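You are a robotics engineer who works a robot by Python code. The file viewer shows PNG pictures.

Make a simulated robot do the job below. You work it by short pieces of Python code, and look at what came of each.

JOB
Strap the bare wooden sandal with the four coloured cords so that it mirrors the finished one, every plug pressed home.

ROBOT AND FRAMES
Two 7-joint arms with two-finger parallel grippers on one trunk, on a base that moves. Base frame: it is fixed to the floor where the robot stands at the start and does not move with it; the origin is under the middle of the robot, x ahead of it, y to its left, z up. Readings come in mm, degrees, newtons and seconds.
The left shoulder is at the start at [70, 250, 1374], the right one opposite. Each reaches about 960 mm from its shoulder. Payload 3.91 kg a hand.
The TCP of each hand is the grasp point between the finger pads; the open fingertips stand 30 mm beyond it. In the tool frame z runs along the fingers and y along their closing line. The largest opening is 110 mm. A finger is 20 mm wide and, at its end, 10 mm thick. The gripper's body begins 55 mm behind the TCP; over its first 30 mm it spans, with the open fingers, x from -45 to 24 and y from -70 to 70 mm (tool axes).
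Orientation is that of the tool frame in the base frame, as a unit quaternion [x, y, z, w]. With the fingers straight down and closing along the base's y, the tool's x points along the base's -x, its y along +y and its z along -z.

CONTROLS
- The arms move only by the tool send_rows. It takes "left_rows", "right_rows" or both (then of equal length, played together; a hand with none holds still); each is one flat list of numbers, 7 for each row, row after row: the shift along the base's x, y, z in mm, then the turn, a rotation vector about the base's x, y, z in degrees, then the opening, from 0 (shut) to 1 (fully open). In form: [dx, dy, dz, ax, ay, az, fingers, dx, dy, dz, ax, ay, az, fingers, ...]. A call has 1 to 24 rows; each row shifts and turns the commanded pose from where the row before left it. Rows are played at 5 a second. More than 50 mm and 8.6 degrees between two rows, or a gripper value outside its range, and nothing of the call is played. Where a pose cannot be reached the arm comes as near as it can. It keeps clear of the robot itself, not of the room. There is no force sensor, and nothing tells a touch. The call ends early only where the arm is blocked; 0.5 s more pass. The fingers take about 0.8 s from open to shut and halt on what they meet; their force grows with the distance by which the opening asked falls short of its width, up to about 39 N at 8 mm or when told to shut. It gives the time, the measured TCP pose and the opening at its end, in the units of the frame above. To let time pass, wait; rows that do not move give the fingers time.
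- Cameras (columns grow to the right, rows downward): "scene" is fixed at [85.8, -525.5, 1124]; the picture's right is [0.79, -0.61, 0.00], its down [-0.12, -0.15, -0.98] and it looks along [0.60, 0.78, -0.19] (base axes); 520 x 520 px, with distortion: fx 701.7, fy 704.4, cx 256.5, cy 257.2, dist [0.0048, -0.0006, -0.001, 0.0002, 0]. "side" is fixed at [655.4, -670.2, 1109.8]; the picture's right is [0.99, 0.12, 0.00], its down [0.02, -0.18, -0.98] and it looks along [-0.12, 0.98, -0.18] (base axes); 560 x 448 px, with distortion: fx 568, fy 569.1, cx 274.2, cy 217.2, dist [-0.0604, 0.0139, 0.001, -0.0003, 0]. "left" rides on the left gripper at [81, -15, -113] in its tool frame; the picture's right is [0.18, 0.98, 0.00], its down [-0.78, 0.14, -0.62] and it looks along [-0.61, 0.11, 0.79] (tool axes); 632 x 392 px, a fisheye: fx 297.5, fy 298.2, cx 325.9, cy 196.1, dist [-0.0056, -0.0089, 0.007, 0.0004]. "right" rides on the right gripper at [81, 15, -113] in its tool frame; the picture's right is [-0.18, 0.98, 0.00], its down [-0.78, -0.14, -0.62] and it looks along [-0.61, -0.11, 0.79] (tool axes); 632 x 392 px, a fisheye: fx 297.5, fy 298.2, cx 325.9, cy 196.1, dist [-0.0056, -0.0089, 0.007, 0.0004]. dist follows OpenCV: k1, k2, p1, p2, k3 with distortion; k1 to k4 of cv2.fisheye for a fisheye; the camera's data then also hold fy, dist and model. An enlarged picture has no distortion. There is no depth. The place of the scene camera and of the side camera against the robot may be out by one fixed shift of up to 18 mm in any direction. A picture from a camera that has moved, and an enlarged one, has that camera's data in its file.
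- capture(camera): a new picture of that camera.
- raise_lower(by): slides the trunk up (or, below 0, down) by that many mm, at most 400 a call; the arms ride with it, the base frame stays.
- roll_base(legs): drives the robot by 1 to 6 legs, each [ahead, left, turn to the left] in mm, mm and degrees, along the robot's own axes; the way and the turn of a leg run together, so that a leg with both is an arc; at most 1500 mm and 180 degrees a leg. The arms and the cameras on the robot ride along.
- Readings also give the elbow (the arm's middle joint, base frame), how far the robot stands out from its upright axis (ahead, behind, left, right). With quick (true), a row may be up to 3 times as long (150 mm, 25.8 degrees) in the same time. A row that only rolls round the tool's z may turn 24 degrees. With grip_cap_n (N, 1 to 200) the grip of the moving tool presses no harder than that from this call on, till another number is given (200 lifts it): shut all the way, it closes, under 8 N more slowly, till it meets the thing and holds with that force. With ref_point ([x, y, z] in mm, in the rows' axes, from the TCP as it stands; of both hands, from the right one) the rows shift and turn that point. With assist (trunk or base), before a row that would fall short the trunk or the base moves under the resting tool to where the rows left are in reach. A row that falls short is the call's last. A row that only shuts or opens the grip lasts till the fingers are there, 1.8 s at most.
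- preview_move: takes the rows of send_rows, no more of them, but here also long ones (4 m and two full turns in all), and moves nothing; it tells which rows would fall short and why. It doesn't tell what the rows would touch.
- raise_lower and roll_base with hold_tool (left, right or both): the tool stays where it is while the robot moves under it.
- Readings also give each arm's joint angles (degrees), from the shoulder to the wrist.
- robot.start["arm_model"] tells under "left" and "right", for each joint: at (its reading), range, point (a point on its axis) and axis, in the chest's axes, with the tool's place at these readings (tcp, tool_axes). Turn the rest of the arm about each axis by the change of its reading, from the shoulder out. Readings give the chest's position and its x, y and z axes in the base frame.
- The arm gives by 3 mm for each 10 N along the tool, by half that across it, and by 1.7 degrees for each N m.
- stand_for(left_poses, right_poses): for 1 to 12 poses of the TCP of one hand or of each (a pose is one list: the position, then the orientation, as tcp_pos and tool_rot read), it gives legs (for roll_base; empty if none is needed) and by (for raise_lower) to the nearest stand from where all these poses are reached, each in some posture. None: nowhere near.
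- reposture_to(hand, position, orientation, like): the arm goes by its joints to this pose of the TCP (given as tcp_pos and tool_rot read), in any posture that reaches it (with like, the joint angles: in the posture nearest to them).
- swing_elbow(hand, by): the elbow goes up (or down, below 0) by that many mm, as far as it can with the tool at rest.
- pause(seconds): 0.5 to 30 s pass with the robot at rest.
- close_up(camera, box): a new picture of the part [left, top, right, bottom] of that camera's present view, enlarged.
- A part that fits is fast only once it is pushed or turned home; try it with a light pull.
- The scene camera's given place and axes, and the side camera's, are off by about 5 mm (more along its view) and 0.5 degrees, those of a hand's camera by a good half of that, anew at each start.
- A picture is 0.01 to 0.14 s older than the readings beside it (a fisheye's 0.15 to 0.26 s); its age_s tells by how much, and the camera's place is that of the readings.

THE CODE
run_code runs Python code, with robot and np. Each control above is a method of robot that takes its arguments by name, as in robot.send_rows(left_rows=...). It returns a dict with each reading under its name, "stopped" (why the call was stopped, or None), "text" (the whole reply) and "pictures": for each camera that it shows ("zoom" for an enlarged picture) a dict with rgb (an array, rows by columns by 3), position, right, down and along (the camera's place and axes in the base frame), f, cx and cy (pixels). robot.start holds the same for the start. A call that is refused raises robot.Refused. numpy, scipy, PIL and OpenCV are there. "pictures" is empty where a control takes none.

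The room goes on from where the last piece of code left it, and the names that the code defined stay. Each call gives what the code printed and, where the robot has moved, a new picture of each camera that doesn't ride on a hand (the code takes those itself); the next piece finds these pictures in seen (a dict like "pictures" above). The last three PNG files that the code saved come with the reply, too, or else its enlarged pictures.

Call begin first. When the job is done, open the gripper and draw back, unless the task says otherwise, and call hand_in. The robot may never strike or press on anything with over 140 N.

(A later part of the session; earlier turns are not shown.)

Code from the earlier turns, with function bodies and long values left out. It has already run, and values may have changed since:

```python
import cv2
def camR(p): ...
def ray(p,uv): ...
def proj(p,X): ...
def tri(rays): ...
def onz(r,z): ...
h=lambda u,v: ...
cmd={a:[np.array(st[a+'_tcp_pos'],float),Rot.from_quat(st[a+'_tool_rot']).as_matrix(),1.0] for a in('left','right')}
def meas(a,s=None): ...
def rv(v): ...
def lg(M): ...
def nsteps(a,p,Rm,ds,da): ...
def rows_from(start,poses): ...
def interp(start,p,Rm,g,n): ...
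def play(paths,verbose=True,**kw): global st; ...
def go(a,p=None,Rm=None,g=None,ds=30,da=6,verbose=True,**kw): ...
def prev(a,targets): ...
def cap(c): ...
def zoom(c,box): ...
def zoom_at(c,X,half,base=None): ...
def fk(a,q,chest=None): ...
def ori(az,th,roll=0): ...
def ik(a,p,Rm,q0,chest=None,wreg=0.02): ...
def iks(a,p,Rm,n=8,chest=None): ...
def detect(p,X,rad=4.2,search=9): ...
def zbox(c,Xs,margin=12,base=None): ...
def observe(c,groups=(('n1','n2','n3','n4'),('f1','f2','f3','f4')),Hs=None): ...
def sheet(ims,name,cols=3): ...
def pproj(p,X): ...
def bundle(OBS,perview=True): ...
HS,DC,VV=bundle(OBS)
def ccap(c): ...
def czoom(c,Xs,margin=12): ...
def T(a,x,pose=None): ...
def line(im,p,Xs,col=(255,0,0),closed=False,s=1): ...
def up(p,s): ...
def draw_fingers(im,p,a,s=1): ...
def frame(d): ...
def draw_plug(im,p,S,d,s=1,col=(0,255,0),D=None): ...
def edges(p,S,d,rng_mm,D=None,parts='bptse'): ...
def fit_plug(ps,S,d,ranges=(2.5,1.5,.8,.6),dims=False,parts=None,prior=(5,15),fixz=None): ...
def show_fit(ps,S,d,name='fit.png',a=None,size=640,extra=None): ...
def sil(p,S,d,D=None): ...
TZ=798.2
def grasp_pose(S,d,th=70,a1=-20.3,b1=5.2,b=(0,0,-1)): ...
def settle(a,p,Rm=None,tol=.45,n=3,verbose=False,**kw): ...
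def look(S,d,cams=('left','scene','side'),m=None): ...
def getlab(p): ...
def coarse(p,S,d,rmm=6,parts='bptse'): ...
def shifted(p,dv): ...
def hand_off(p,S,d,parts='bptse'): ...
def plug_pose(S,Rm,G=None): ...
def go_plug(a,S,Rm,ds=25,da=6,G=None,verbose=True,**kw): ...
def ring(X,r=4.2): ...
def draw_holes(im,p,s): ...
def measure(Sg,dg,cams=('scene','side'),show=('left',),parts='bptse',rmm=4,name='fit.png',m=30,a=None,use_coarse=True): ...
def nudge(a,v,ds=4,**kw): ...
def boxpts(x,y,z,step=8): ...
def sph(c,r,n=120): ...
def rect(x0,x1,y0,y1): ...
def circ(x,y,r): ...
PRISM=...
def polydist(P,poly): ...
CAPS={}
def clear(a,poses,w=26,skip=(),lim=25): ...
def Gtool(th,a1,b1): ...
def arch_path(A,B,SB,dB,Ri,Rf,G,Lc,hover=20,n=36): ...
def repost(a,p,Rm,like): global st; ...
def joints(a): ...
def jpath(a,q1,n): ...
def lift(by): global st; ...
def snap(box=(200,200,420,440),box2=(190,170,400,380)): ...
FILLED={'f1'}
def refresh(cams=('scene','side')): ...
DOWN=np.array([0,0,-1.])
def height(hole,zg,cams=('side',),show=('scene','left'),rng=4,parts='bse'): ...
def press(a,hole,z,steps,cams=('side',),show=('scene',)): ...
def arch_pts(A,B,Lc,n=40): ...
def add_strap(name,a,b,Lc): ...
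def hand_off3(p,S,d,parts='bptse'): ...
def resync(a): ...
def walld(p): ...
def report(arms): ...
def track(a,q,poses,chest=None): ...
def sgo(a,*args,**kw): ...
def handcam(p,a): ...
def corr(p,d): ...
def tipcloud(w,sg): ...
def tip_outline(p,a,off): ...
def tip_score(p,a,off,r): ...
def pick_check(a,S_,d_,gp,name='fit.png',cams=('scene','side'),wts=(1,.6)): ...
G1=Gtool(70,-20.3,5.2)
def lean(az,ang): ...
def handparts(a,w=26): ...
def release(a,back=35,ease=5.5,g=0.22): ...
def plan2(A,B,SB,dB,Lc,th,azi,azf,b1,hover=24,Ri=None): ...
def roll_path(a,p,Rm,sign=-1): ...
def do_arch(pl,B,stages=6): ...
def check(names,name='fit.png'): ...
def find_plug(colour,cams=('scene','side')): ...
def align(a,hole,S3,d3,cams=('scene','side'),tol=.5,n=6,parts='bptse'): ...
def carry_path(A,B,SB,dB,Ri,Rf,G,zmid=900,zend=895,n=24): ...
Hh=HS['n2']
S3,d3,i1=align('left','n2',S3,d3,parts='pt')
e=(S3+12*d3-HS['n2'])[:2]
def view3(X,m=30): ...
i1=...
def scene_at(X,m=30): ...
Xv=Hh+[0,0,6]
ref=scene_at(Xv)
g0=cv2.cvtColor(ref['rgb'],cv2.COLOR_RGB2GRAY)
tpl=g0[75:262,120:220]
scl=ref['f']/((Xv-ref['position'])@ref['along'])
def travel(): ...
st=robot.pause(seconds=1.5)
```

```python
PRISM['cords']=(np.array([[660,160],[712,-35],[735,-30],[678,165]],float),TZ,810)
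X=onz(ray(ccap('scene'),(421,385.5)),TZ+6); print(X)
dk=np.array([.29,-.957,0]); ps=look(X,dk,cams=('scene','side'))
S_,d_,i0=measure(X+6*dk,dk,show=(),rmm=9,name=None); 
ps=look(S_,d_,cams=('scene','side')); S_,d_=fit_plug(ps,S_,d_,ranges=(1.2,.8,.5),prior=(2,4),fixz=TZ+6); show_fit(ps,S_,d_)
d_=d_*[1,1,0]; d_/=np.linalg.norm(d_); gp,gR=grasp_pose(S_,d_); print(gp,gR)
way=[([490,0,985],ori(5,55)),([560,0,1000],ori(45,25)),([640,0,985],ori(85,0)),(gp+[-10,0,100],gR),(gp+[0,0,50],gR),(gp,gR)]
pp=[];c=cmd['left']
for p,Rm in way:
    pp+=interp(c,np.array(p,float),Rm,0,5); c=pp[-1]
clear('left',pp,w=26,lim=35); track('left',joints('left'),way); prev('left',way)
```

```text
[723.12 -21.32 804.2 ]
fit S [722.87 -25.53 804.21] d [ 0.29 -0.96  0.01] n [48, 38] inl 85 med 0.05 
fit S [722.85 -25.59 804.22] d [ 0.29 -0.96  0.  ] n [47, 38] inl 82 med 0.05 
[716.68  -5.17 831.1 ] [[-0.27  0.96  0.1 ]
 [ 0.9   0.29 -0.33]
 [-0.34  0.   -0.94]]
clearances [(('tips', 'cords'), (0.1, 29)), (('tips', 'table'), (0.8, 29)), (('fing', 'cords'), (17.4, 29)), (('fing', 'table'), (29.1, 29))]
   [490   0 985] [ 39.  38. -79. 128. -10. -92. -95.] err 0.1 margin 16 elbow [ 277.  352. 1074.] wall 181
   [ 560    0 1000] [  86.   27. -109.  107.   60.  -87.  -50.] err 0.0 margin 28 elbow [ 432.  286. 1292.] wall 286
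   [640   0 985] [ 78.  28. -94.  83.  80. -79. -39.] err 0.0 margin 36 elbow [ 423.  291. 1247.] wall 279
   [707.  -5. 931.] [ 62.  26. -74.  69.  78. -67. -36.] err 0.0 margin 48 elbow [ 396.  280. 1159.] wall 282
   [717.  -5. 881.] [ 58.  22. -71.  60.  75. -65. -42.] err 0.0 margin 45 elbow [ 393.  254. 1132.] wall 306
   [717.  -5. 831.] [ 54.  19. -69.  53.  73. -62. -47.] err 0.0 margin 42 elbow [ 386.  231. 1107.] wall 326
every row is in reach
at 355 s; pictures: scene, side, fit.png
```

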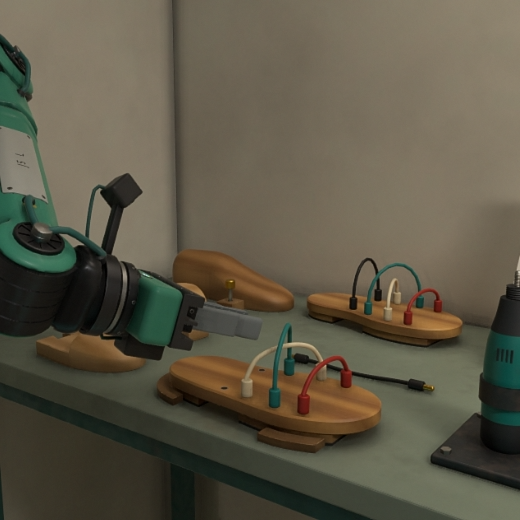

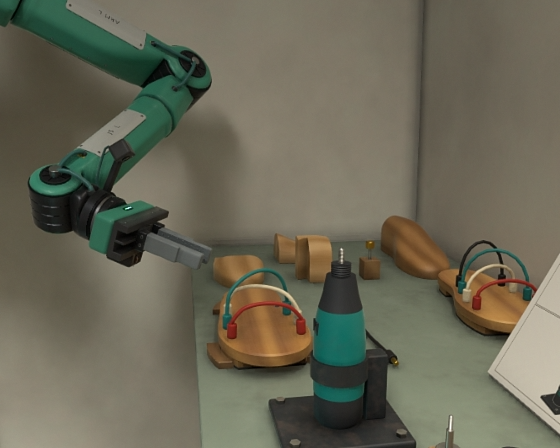

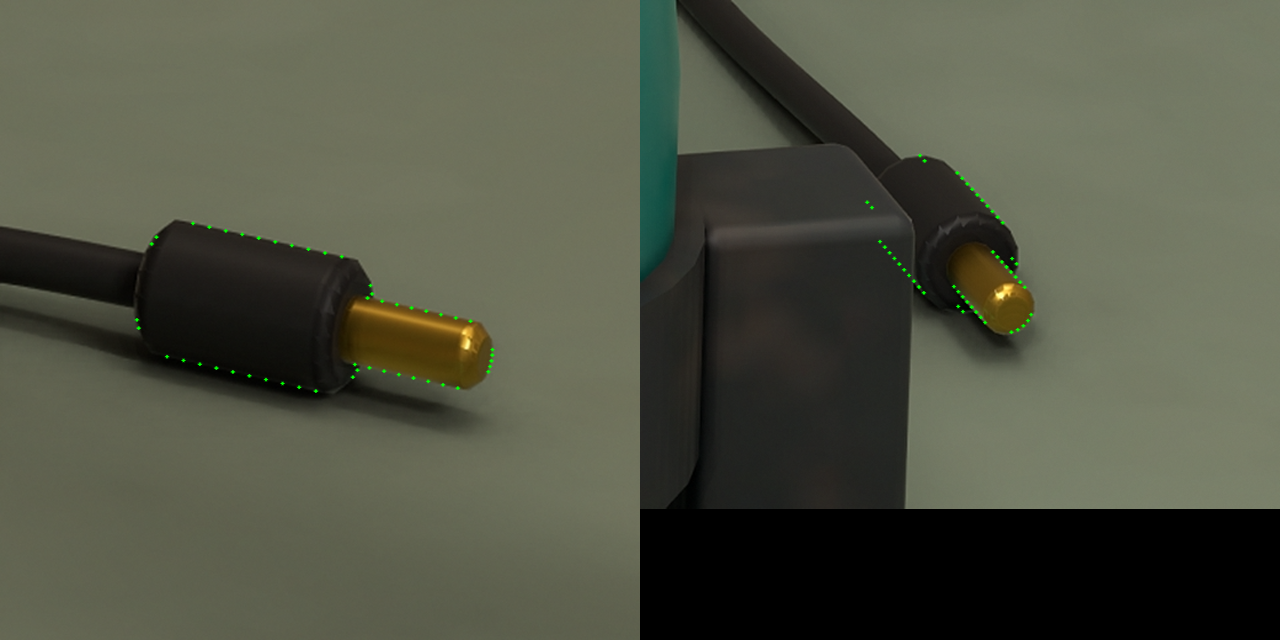

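```python
for p,Rm in way[:5]: sgo('left',p,Rm,g=0.25)
sgo('left',gp+[0,0,17],gR,ds=10)
e,i1=pick_check('left',S_,d_,gp,None,wts=(1,.6))
nudge('left',-e+[0,0,3.5],ds=4)
e,i2=pick_check('left',S_,d_,gp,None,wts=(1,.6)); sheet(i1+i2,'fit.png')
```

```text
left t 356.2 tcp [488.6   2.9 985.2] err [-1.4  2.9  0.2] rot err [0.06 0.18 0.08] w 27.8 J [67, 37, -110, 128, 1, -94, -72] elb [372, 346, 1187] wall 212
left t 358.5 tcp [561.6  -0.2 999.2] err [ 1.6 -0.2 -0.8] rot err [0.17 0.19 0.1 ] w 27.8 J [65, 29, -83, 107, 46, -104, -61] elb [396, 297, 1172] wall 266
left t 360.5 tcp [642.8  -0.5 983.1] err [ 2.8 -0.5 -1.9] rot err [-0.15  0.17  0.06] w 27.8 J [59, 25, -65, 84, 62, -96, -44] elb [392, 278, 1142] wall 283
left t 362.0 tcp [706.7  -5.9 930.1] err [ 0.02 -0.73 -1.  ] rot err [-0.06  0.3   0.41] w 27.8 J [53, 23, -56, 70, 65, -77, -38] elb [376, 261, 1105] wall 295
left t 362.8 tcp [717.4  -2.5 880.1] err [ 0.72  2.67 -1.  ] rot err [0.03 0.35 0.15] w 27.8 J [51, 20, -56, 62, 64, -72, -43] elb [373, 242, 1094] wall 313
left t 364.1 tcp [717.5  -3.4 847.6] err [ 0.82  1.77 -0.5 ] rot err [0.12 0.29 0.17] w 27.8 J [50, 18, -57, 58, 63, -69, -46] elb [373, 228, 1084] wall 326
fit S [720.51 -27.56 805.53] d [ 0.29 -0.95 -0.05] n [45] inl 44 med 0.02 
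reading off [ 2.52  0.09 -0.59] grid [ 1.    0.5  -1.75] size says 0.1 | true - wanted [ 3.34  1.86 15.9 ]
left t 365.3 tcp [715.   -6.1 835.4] err [ 1.65  0.93 -0.3 ] rot err [0.12 0.29 0.17] w 27.8 J [49, 18, -57, 56, 63, -68, -46] elb [370, 224, 1079] wall 329
fit S [721.36 -26.96 805.43] d [ 0.29 -0.95 -0.06] n [45] inl 44 med 0.03 
reading off [ 2.23 -0.46 -1.21] grid [ 1.75  0.   -1.25] size says 0.2 | true - wanted [ 0.55 -1.39  3.08]
at 365 s; pictures: scene, side, fit.png
```

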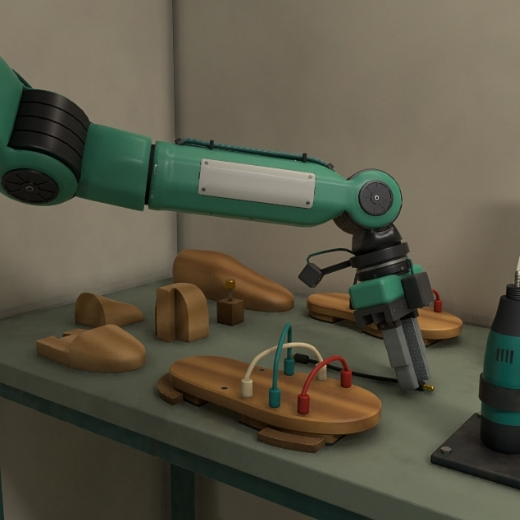

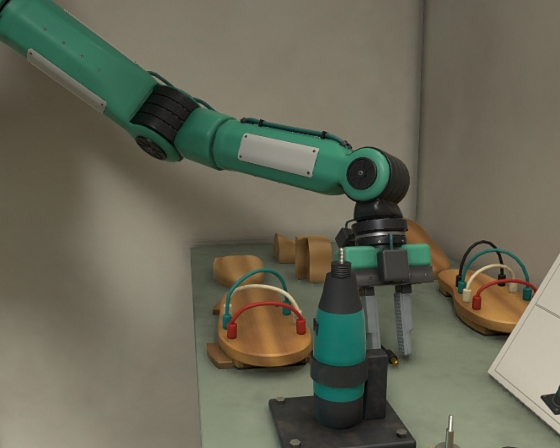

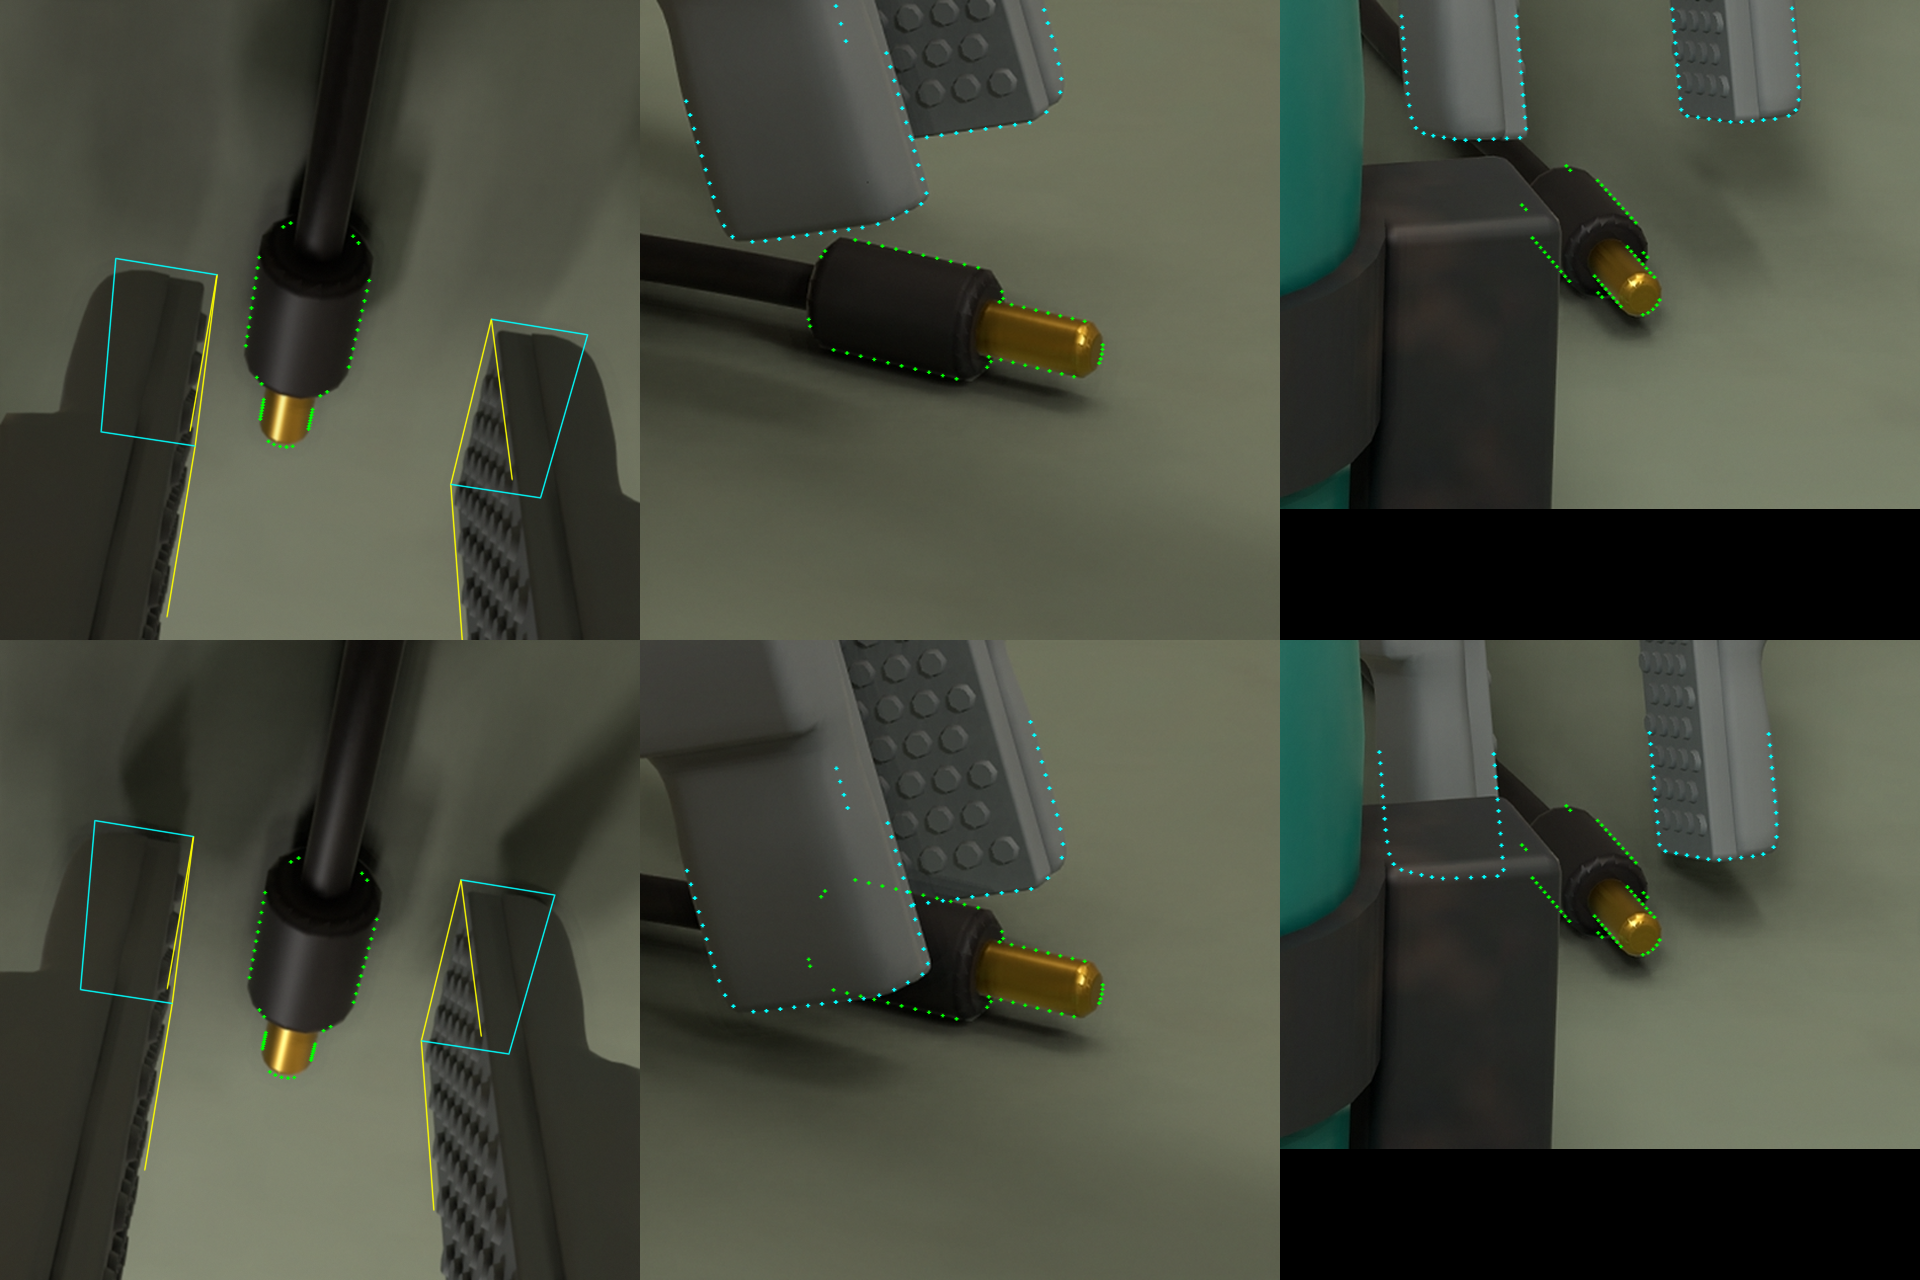

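```python
nudge('left',-e,ds=2)
e,i1=pick_check('left',S_,d_,gp,None,wts=(1,.6))
if abs(e[2])>.7 or abs(e@d_)>.9:
    nudge('left',-e*.8,ds=2); e,i1=pick_check('left',S_,d_,gp,None,wts=(1,.6))
go('left',g=0.); GT=G1
nudge('left',[0,0,20],ds=6)
sheet(i1+[up(p,640/p['rgb'].shape[1]) for p in look(S_+[0,0,20],d_)],'fit.png')
sgo('left',cmd['left'][0]+[-5,20,140],ds=15)
go_plug('left',[660,10,985],ori(80,20),da=5)
```

```text
left t 366.2 tcp [714.1  -4.4 831.4] err [ 1.3   1.24 -1.22] rot err [0.12 0.29 0.17] w 27.8 J [49, 18, -57, 56, 63, -68, -47] elb [370, 225, 1078] wall 328
fit S [720.23 -26.53 804.82] d [ 0.29 -0.96  0.02] n [44] inl 44 med 0.03 
reading off [ 2.64 -0.43 -0.65] grid [ 1.5   0.5  -0.75] size says 0.5 | true - wanted [ 0.05  0.34 -0.35]
left t 366.7 tcp [714.2  -4.2 831.4] err [ 1.4   1.44 -1.22] rot err [-0.14 -0.22  0.33] w 10.8 J [49, 18, -57, 56, 63, -67, -47] elb [367, 225, 1077] wall 328
left t 367.8 tcp [714.3  -5.  852. ] err [ 1.5   0.64 -0.62] rot err [-0.14 -0.22  0.33] w 10.8 J [49, 19, -56, 60, 63, -70, -45] elb [371, 234, 1083] wall 320
left t 370.3 tcp [710.5  15.7 991.1] err [ 2.7   1.34 -1.52] rot err [-0.14 -0.22  0.33] w 10.8 J [56, 26, -54, 75, 67, -82, -37] elb [380, 282, 1128] wall 276
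left t 372.7 tcp [ 661.3   10.5 1017.9] err [ 1.46  1.42 -1.41] rot err [ 0.01 -0.15  0.09] w 10.8 J [69, 21, -77, 81, 56, -106, -45] elb [427, 245, 1193] wall 324
at 373 s; pictures: scene, side, fit.png
```

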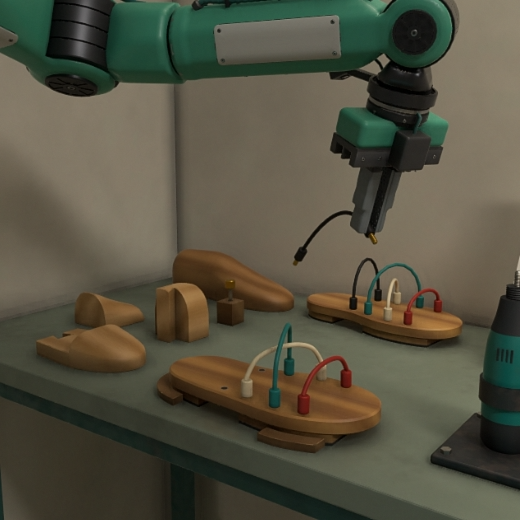

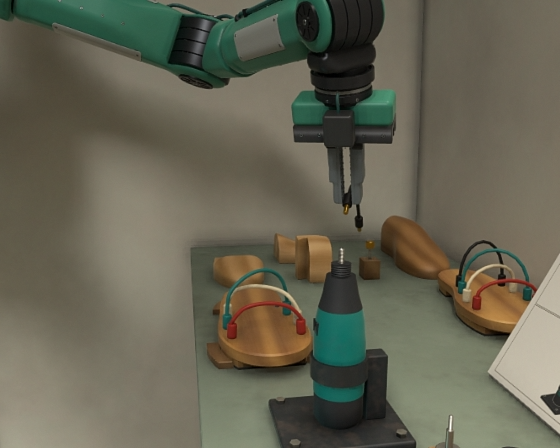

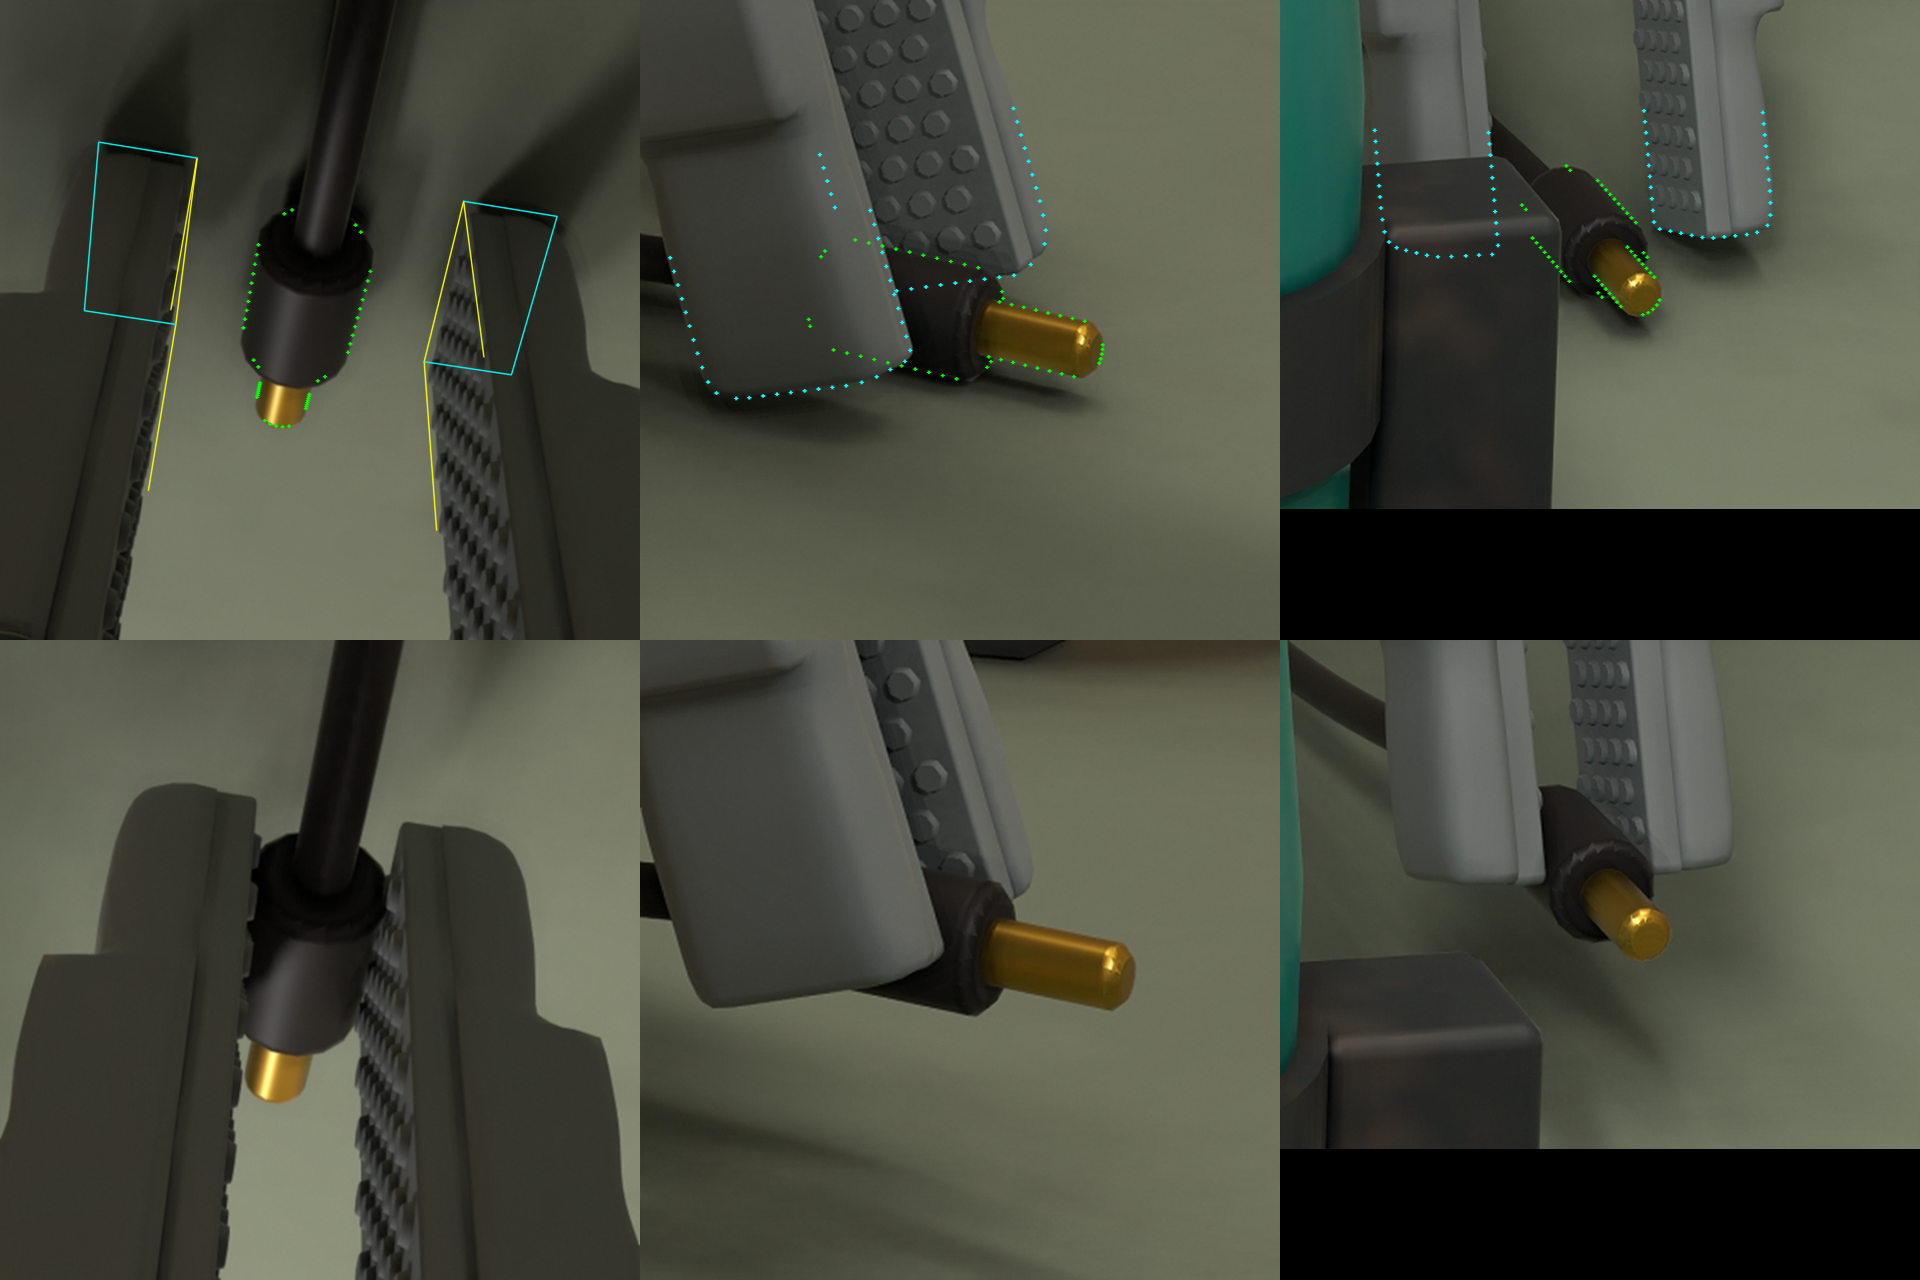

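```python
Rup=ori(-12,70)
clear('left',[plug_pose(HS['n4']+[0,0,z],Rup) for z in(0,20,50)],w=12,skip=('cords',))
for Sx,Rm in(([585,10,975],ori(42,25)),([525,20,960],ori(8,48)),([502,45,930],Rup),(HS['n4']+[0,0,60],Rup)):
    go_plug('left',Sx,Rm,da=5)
    if walld(st['left_elbow'])<115: raise RuntimeError('elbow')
st=robot.pause(seconds=6)
sheet(snap((150,160,410,420),(150,150,390,370)),'s.png',2)
```

```text
clearances [(('tips', 'sandal'), (1.4, 0)), (('tips', 'n3'), (10.2, 0)), (('tips', 'cream'), (12.5, 0)), (('fing', 'sandal'), (12.7, 0))]
left t 377.1 tcp [ 581.2    8.4 1008.4] err [-0.89  1.02 -0.69] rot err [ 0.08 -0.09  0.03] w 10.8 J [69, 30, -86, 106, 48, -100, -65] elb [404, 307, 1200] wall 258
left t 379.5 tcp [507.8  19.  989.7] err [-0.43  1.36 -0.15] rot err [ 0.01 -0.04  0.16] w 10.8 J [69, 39, -105, 127, 12, -90, -74] elb [368, 359, 1204] wall 198
left t 381.7 tcp [479.9  53.  951.4] err [4.19 2.41 0.07] rot err [ 0.03 -0.19  0.12] w 10.8 J [63, 50, -121, 126, -34, -74, -68] elb [309, 418, 1194] wall 126
left t 382.7 tcp [473.   73.9 908.4] err [-0.82  1.65  0.13] rot err [ 0.03 -0.19  0.12] w 10.8 J [60, 50, -123, 120, -40, -72, -62] elb [296, 418, 1180] wall 122
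at 389 s; pictures: scene, side, s.png
```

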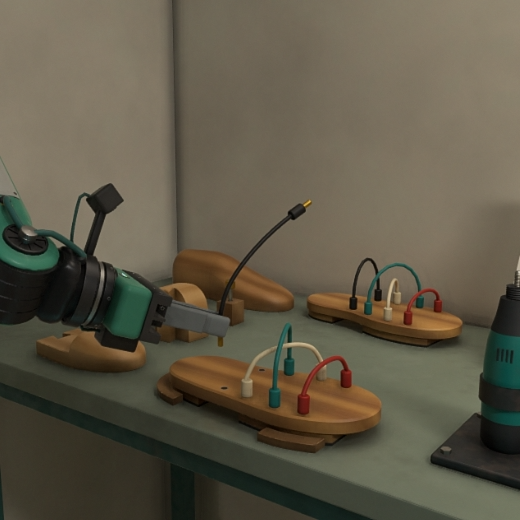

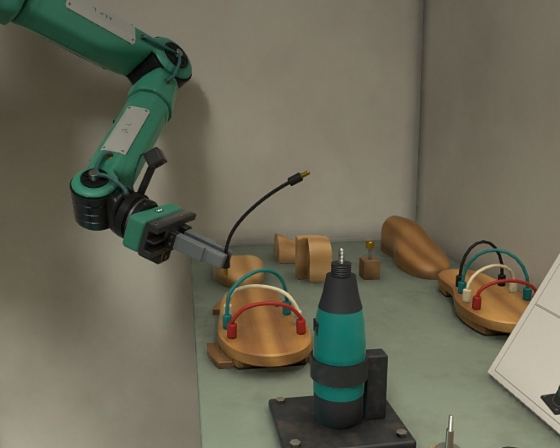

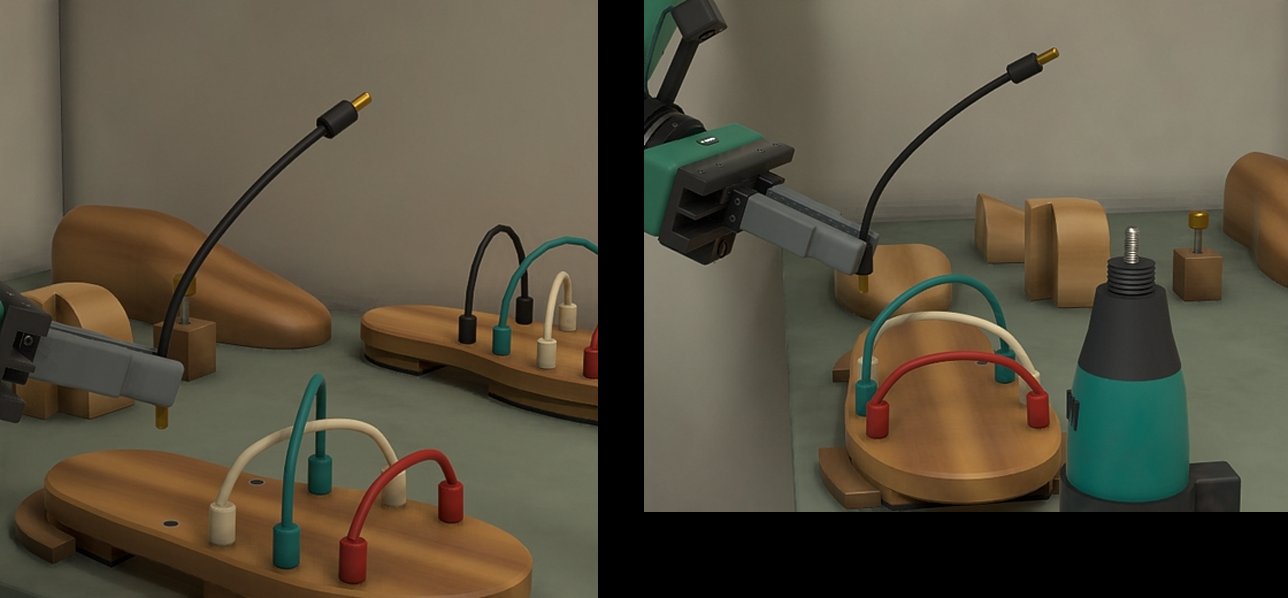

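```python
def ring_shift(p,X,r=4.25,rmm=5):
    """3D shift across the view that lays the hole's rim on the picture"""
    im=cv2.GaussianBlur(p['rgb'].astype(np.float32),(0,0),1.0); ch=(im[...,0]-im[...,2])/(im.sum(2)+30)
    gx=cv2.Sobel(ch,cv2.CV_32F,1,0)/8; gy=cv2.Sobel(ch,cv2.CV_32F,0,1)/8
    uv=proj(p,ring(X,r)); c=proj(p,X); nn=proj(p,ring(X,r+.5))-uv; nn/=np.linalg.norm(nn,axis=1)[:,None]
    sc=p['f']/((X-p['position'])@p['along']); R_=int(rmm*sc); du=np.arange(-R_,R_+1); Hh_,W=ch.shape; score=0
    for (u,v),n in zip(uv,nn):
        xs=np.clip(int(round(u))+du,0,W-1); ys=np.clip(int(round(v))+du,0,Hh_-1)
        score=score+np.clip(gx[np.ix_(ys,xs)]*n[0]+gy[np.ix_(ys,xs)]*n[1],0,.03)
    j,i=np.unravel_index(np.argmax(score),score.shape); return (du[i]*p['right']+du[j]*p['down'])/sc
def measure_sh(hole,Sg,dg,a='left'):
    X=HS[hole]; ps=look((Sg+X)/2+[0,0,2],dg,cams=('scene',a,'side'),m=30); sc_,hc=ps[0],ps[1]
    hc=shifted(hc,-ring_shift(hc,X)); rs=[]
    for q,pt in((sc_,'pt'),(hc,'bpts')):
        Y=Sg+coarse(q,Sg,dg,4,pt); Y,dd=fit_plug([q],Y,dg,ranges=(.8,.5),parts=[pt],prior=(.3,2)); Y=Y+10*dd
        rs.append((q['position'],(Y-q['position'])/np.linalg.norm(Y-q['position'])))
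    Y,e=tri(rs); S=Y-10*dg; print('  scene+hand: tip rel',S+12*dg-X,'miss',e)
    return S,show_fit([sc_,hc,ps[2]],S,dg,None,extra=draw_holes)
Hh=HS['n4']; p,Rm=meas('left')
S3,d3,i1=measure(p+Rm@GT[0],Rm@GT[1],name=None,parts='pt',rmm=4); print('rel',S3-Hh,'tip',S3+12*d3-Hh)
nudge('left',Hh+[0,0,24]-S3,ds=6)
S3,i2=measure_sh('n4',Hh+[0,0,24],DOWN)
sheet(i1+i2,'fit.png')
```

```text
fit S [497.3   69.07 886.48] d [-0.01 -0.   -1.  ] n [21, 21] inl 42 med 0.06 
rel [-2.81  2.41 59.55] tip [-2.91  2.36 47.55]
left t 390.1 tcp [475.8  70.8 873. ] err [-0.84  0.96  0.28] rot err [ 0.01 -0.1  -0.04] w 10.8 J [56, 47, -122, 115, -43, -72, -60] elb [301, 406, 1158] wall 135
fit S [500.74  66.16 850.9 ] d [-0. -0. -1.] n [19] inl 19 med 0.01 
fit S [500.86  64.78 851.81] d [ 0.03  0.01 -1.  ] n [36] inl 31 med 0.04 
  scene+hand: tip rel [ 0.39 -1.61 12.76] miss [0.6, 0.6]
at 390 s; pictures: scene, side, fit.png
```

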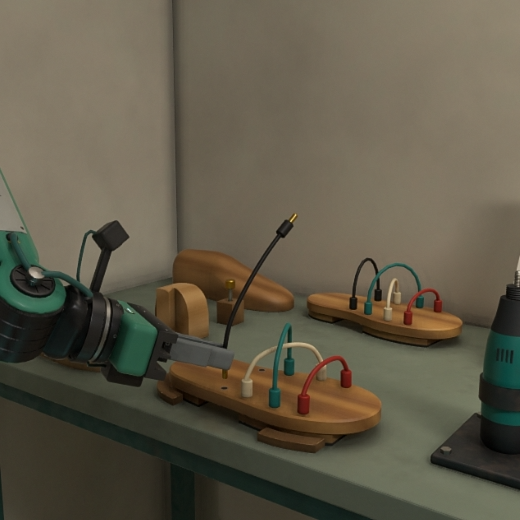

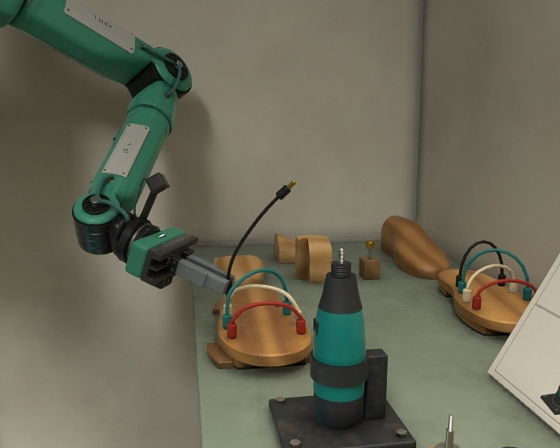

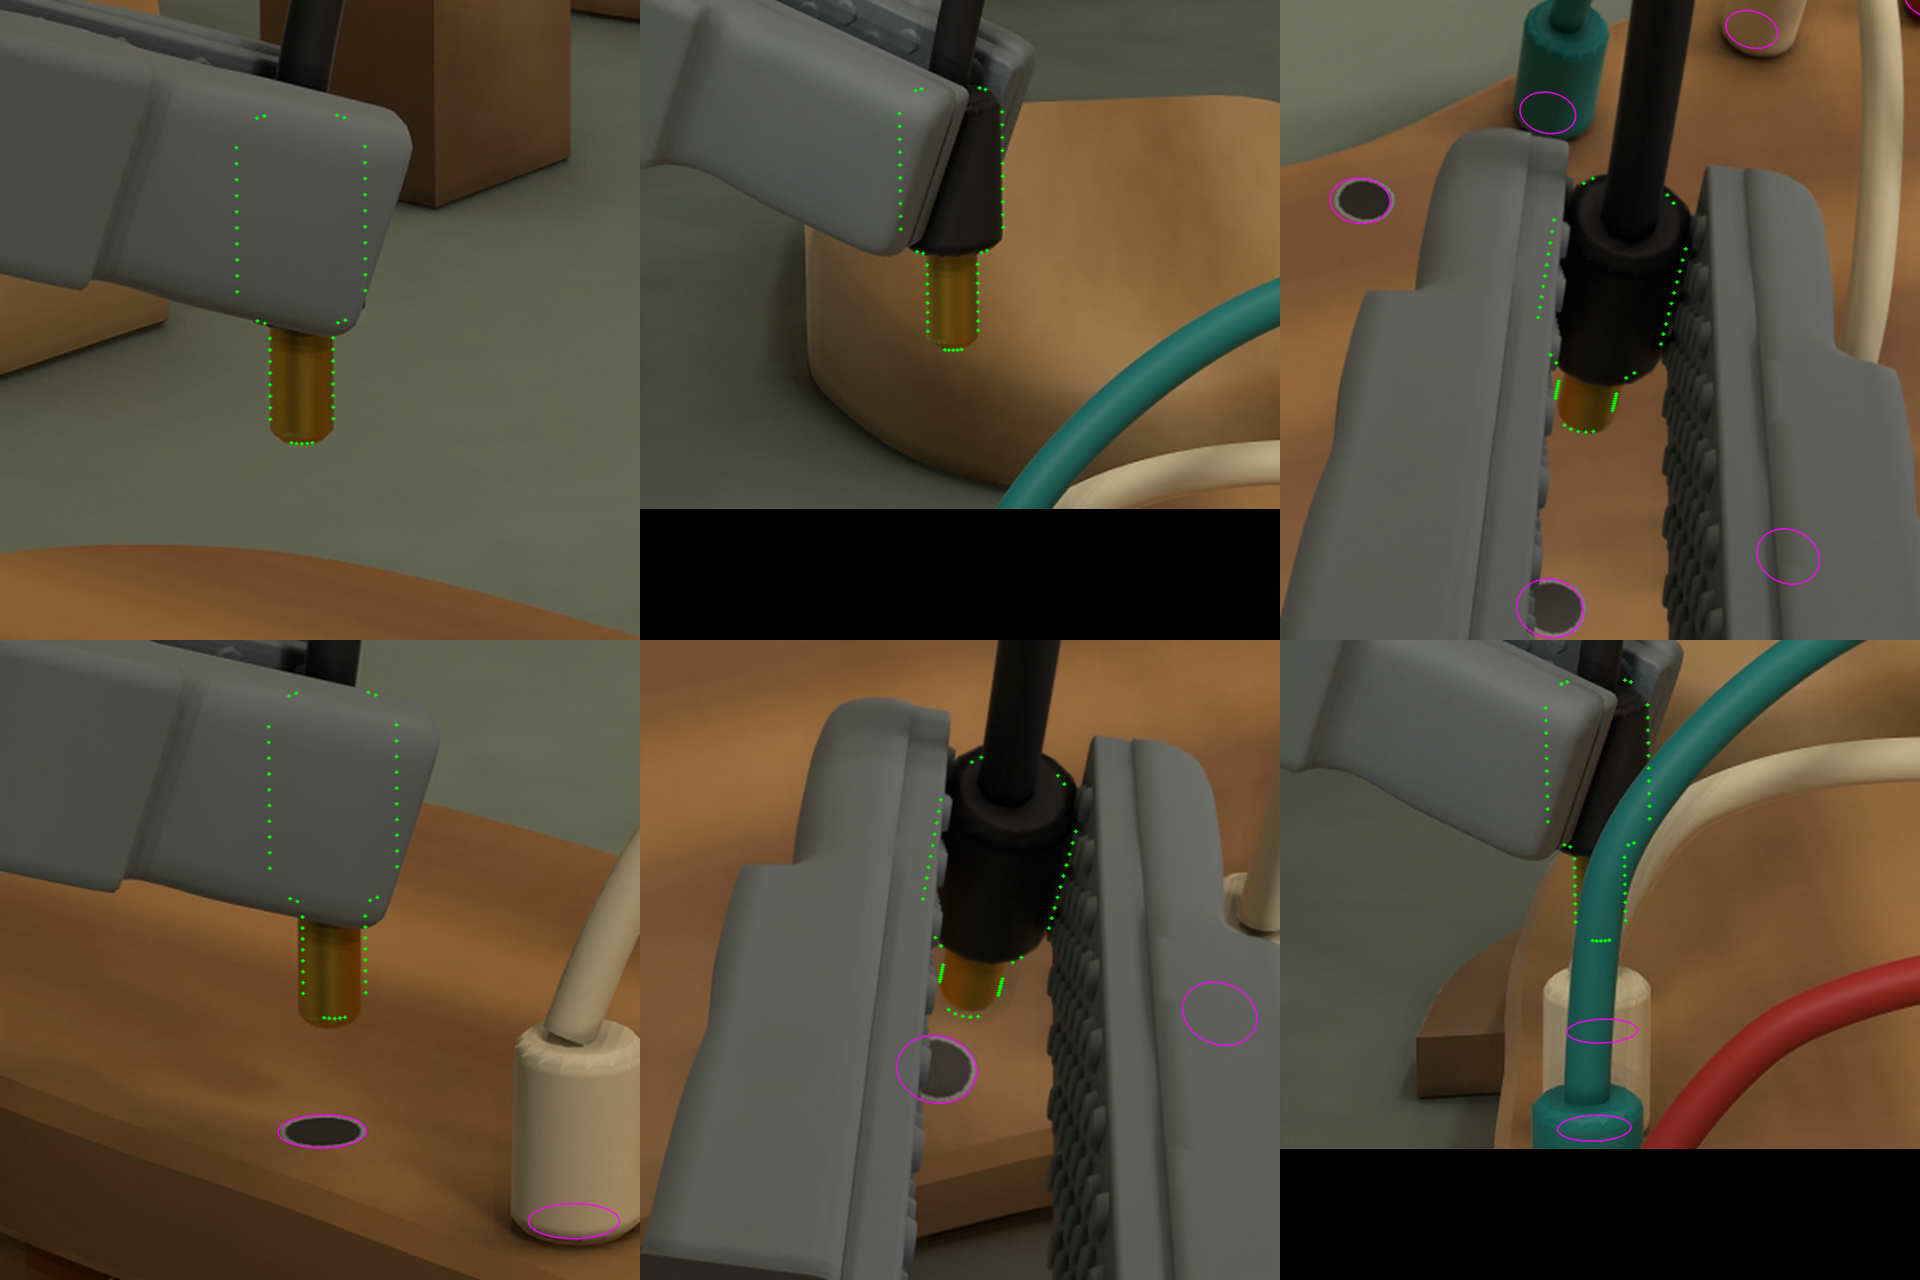

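```python
def measure3(hole,Sg,dg,a='left',parts=('pt','pt','bse'),cparts=('pt','bpts')):
    X=HS[hole]; ps=look((Sg+X)/2+[0,0,2],dg,cams=('scene',a,'side'),m=30); ps[1]=shifted(ps[1],-ring_shift(ps[1],X)); rs=[]
    for q,pt in zip(ps[:2],cparts):
        Y=Sg+coarse(q,Sg,dg,4,pt); rs.append((q['position'],(Y-q['position'])/np.linalg.norm(Y-q['position'])))
    Y,e=tri(rs); S,d=fit_plug(ps,Y,dg,ranges=(1.2,.8,.5),parts=list(parts),prior=(5,1)); print('  3 views: tip rel',S+12*d-X,'coarse miss',e)
    return S,show_fit(ps,S,d,None,extra=draw_holes)
def align3(hole,S3,tol=.5,n=5,**kw):
    Hh=HS[hole]; ims=[]
    for i in range(n):
        e=Hh+[0,0,15.2]-S3
        if i and np.linalg.norm(e[:2])<tol and abs(e[2])<2: break
        if i: e[2]*=abs(e[2])>1.3; e*=.75
        nudge('left',e,ds=3,verbose=False); S3,ims=measure3(hole,S3+e,DOWN,**kw)
    return S3,ims
S3,i1=measure3('n4',S3,DOWN)
S3,i2=align3('n4',S3); sheet(i1+i2,'fit.png')
```

```text
fit S [500.25  65.35 850.75] d [-0.01 -0.   -1.  ] n [20, 20, 13] inl 47 med 0.04 
  3 views: tip rel [-0.04 -1.35 11.81] coarse miss [0.44, 0.44]
fit S [500.94  67.05 841.59] d [-0.03 -0.06 -1.  ] n [20, 17, 17] inl 48 med 0.08 
  3 views: tip rel [ 0.5  -0.27  2.68] coarse miss [0.36, 0.36]
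fit S [500.3   66.84 841.11] d [-0.01 -0.01 -1.  ] n [20, 21, 15] inl 54 med 0.02 
  3 views: tip rel [0.05 0.12 2.17] coarse miss [0.07, 0.07]
at 392 s; pictures: scene, side, fit.png
```

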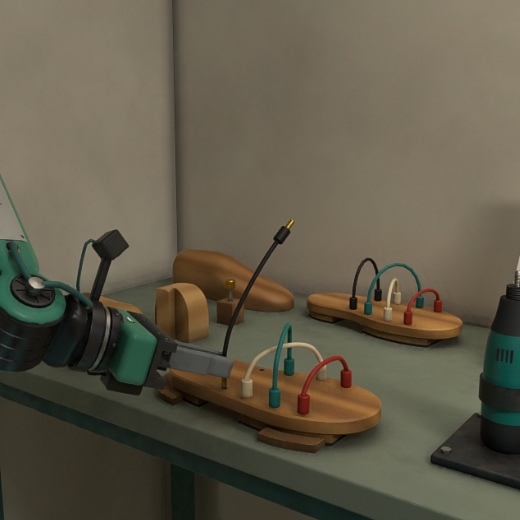

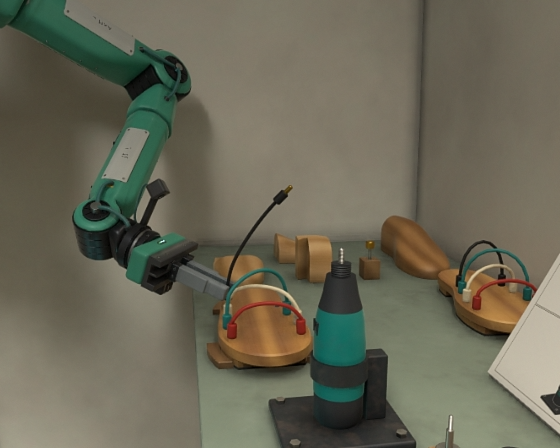

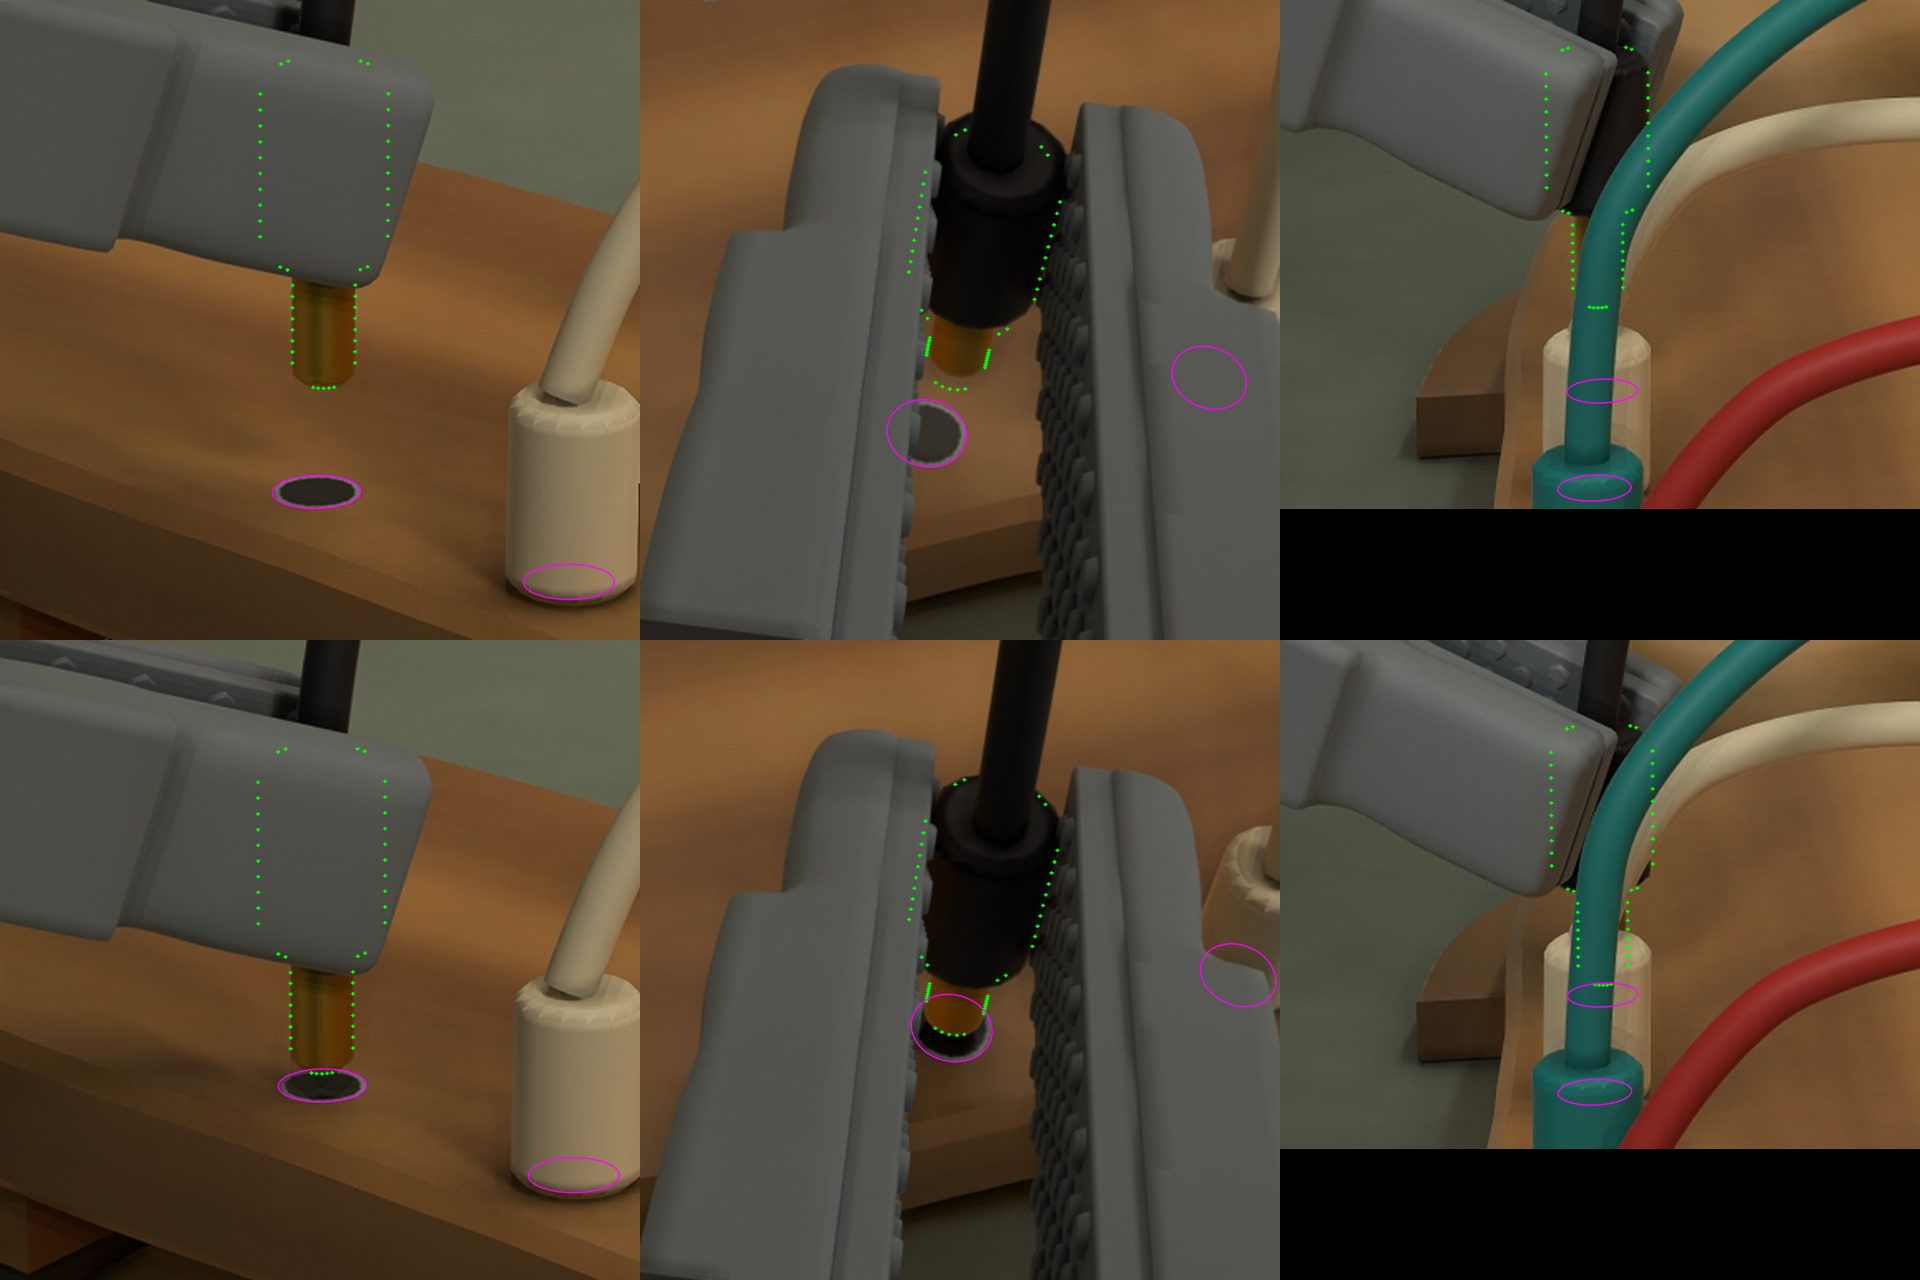

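```python
Xv=Hh+[0,0,8]; ref=scene_at(Xv); g0=cv2.cvtColor(ref['rgb'],cv2.COLOR_RGB2GRAY)
u0,v0=proj(ref,T('left',[0,-16,8])).astype(int); print(u0,v0)
ty,tx=max(0,v0-110),max(0,u0-70); tpl=g0[ty:v0+95,tx:u0+70]; scl=ref['f']/((Xv-ref['position'])@ref['along'])
def travel():
    g=cv2.cvtColor(scene_at(Xv)['rgb'],cv2.COLOR_RGB2GRAY); r=cv2.matchTemplate(g,tpl,cv2.TM_CCOEFF_NORMED); _,mx,_,(u,v)=cv2.minMaxLoc(r)
    return round(float((v-ty)/scl),2),round(float((u-tx)/scl),2),round(mx,2)
nudge('left',[0,0,-5],ds=2,verbose=False); tr=travel(); print(tr); i1=view3(Xv)
if tr[0]>3.2:
    for dz in(5,4,3,2,1.5):
        nudge('left',[0,0,-dz],ds=2,verbose=False); print(dz,travel(),meas('left')[0]-cmd['left'][0],st['left_gripper_width'])
    i1+=view3(Xv)
sheet(i1,'fit.png')
```

```text
78 51
(4.67, -0.35, 0.98)
5 (8.88, -0.35, 0.95) [0.51 0.84 0.69] 10.8
4 (12.5, 0.0, 0.94) [-0.29  2.14  1.09] 10.8
3 (14.14, -0.35, 0.93) [-0.19  0.74  1.59] 10.8
2 (14.72, -0.23, 0.91) [-0.29  0.74  3.09] 10.8
1.5 (14.96, -0.47, 0.89) [0.81 0.34 6.19] 10.8
at 396 s; pictures: scene, side, fit.png
```

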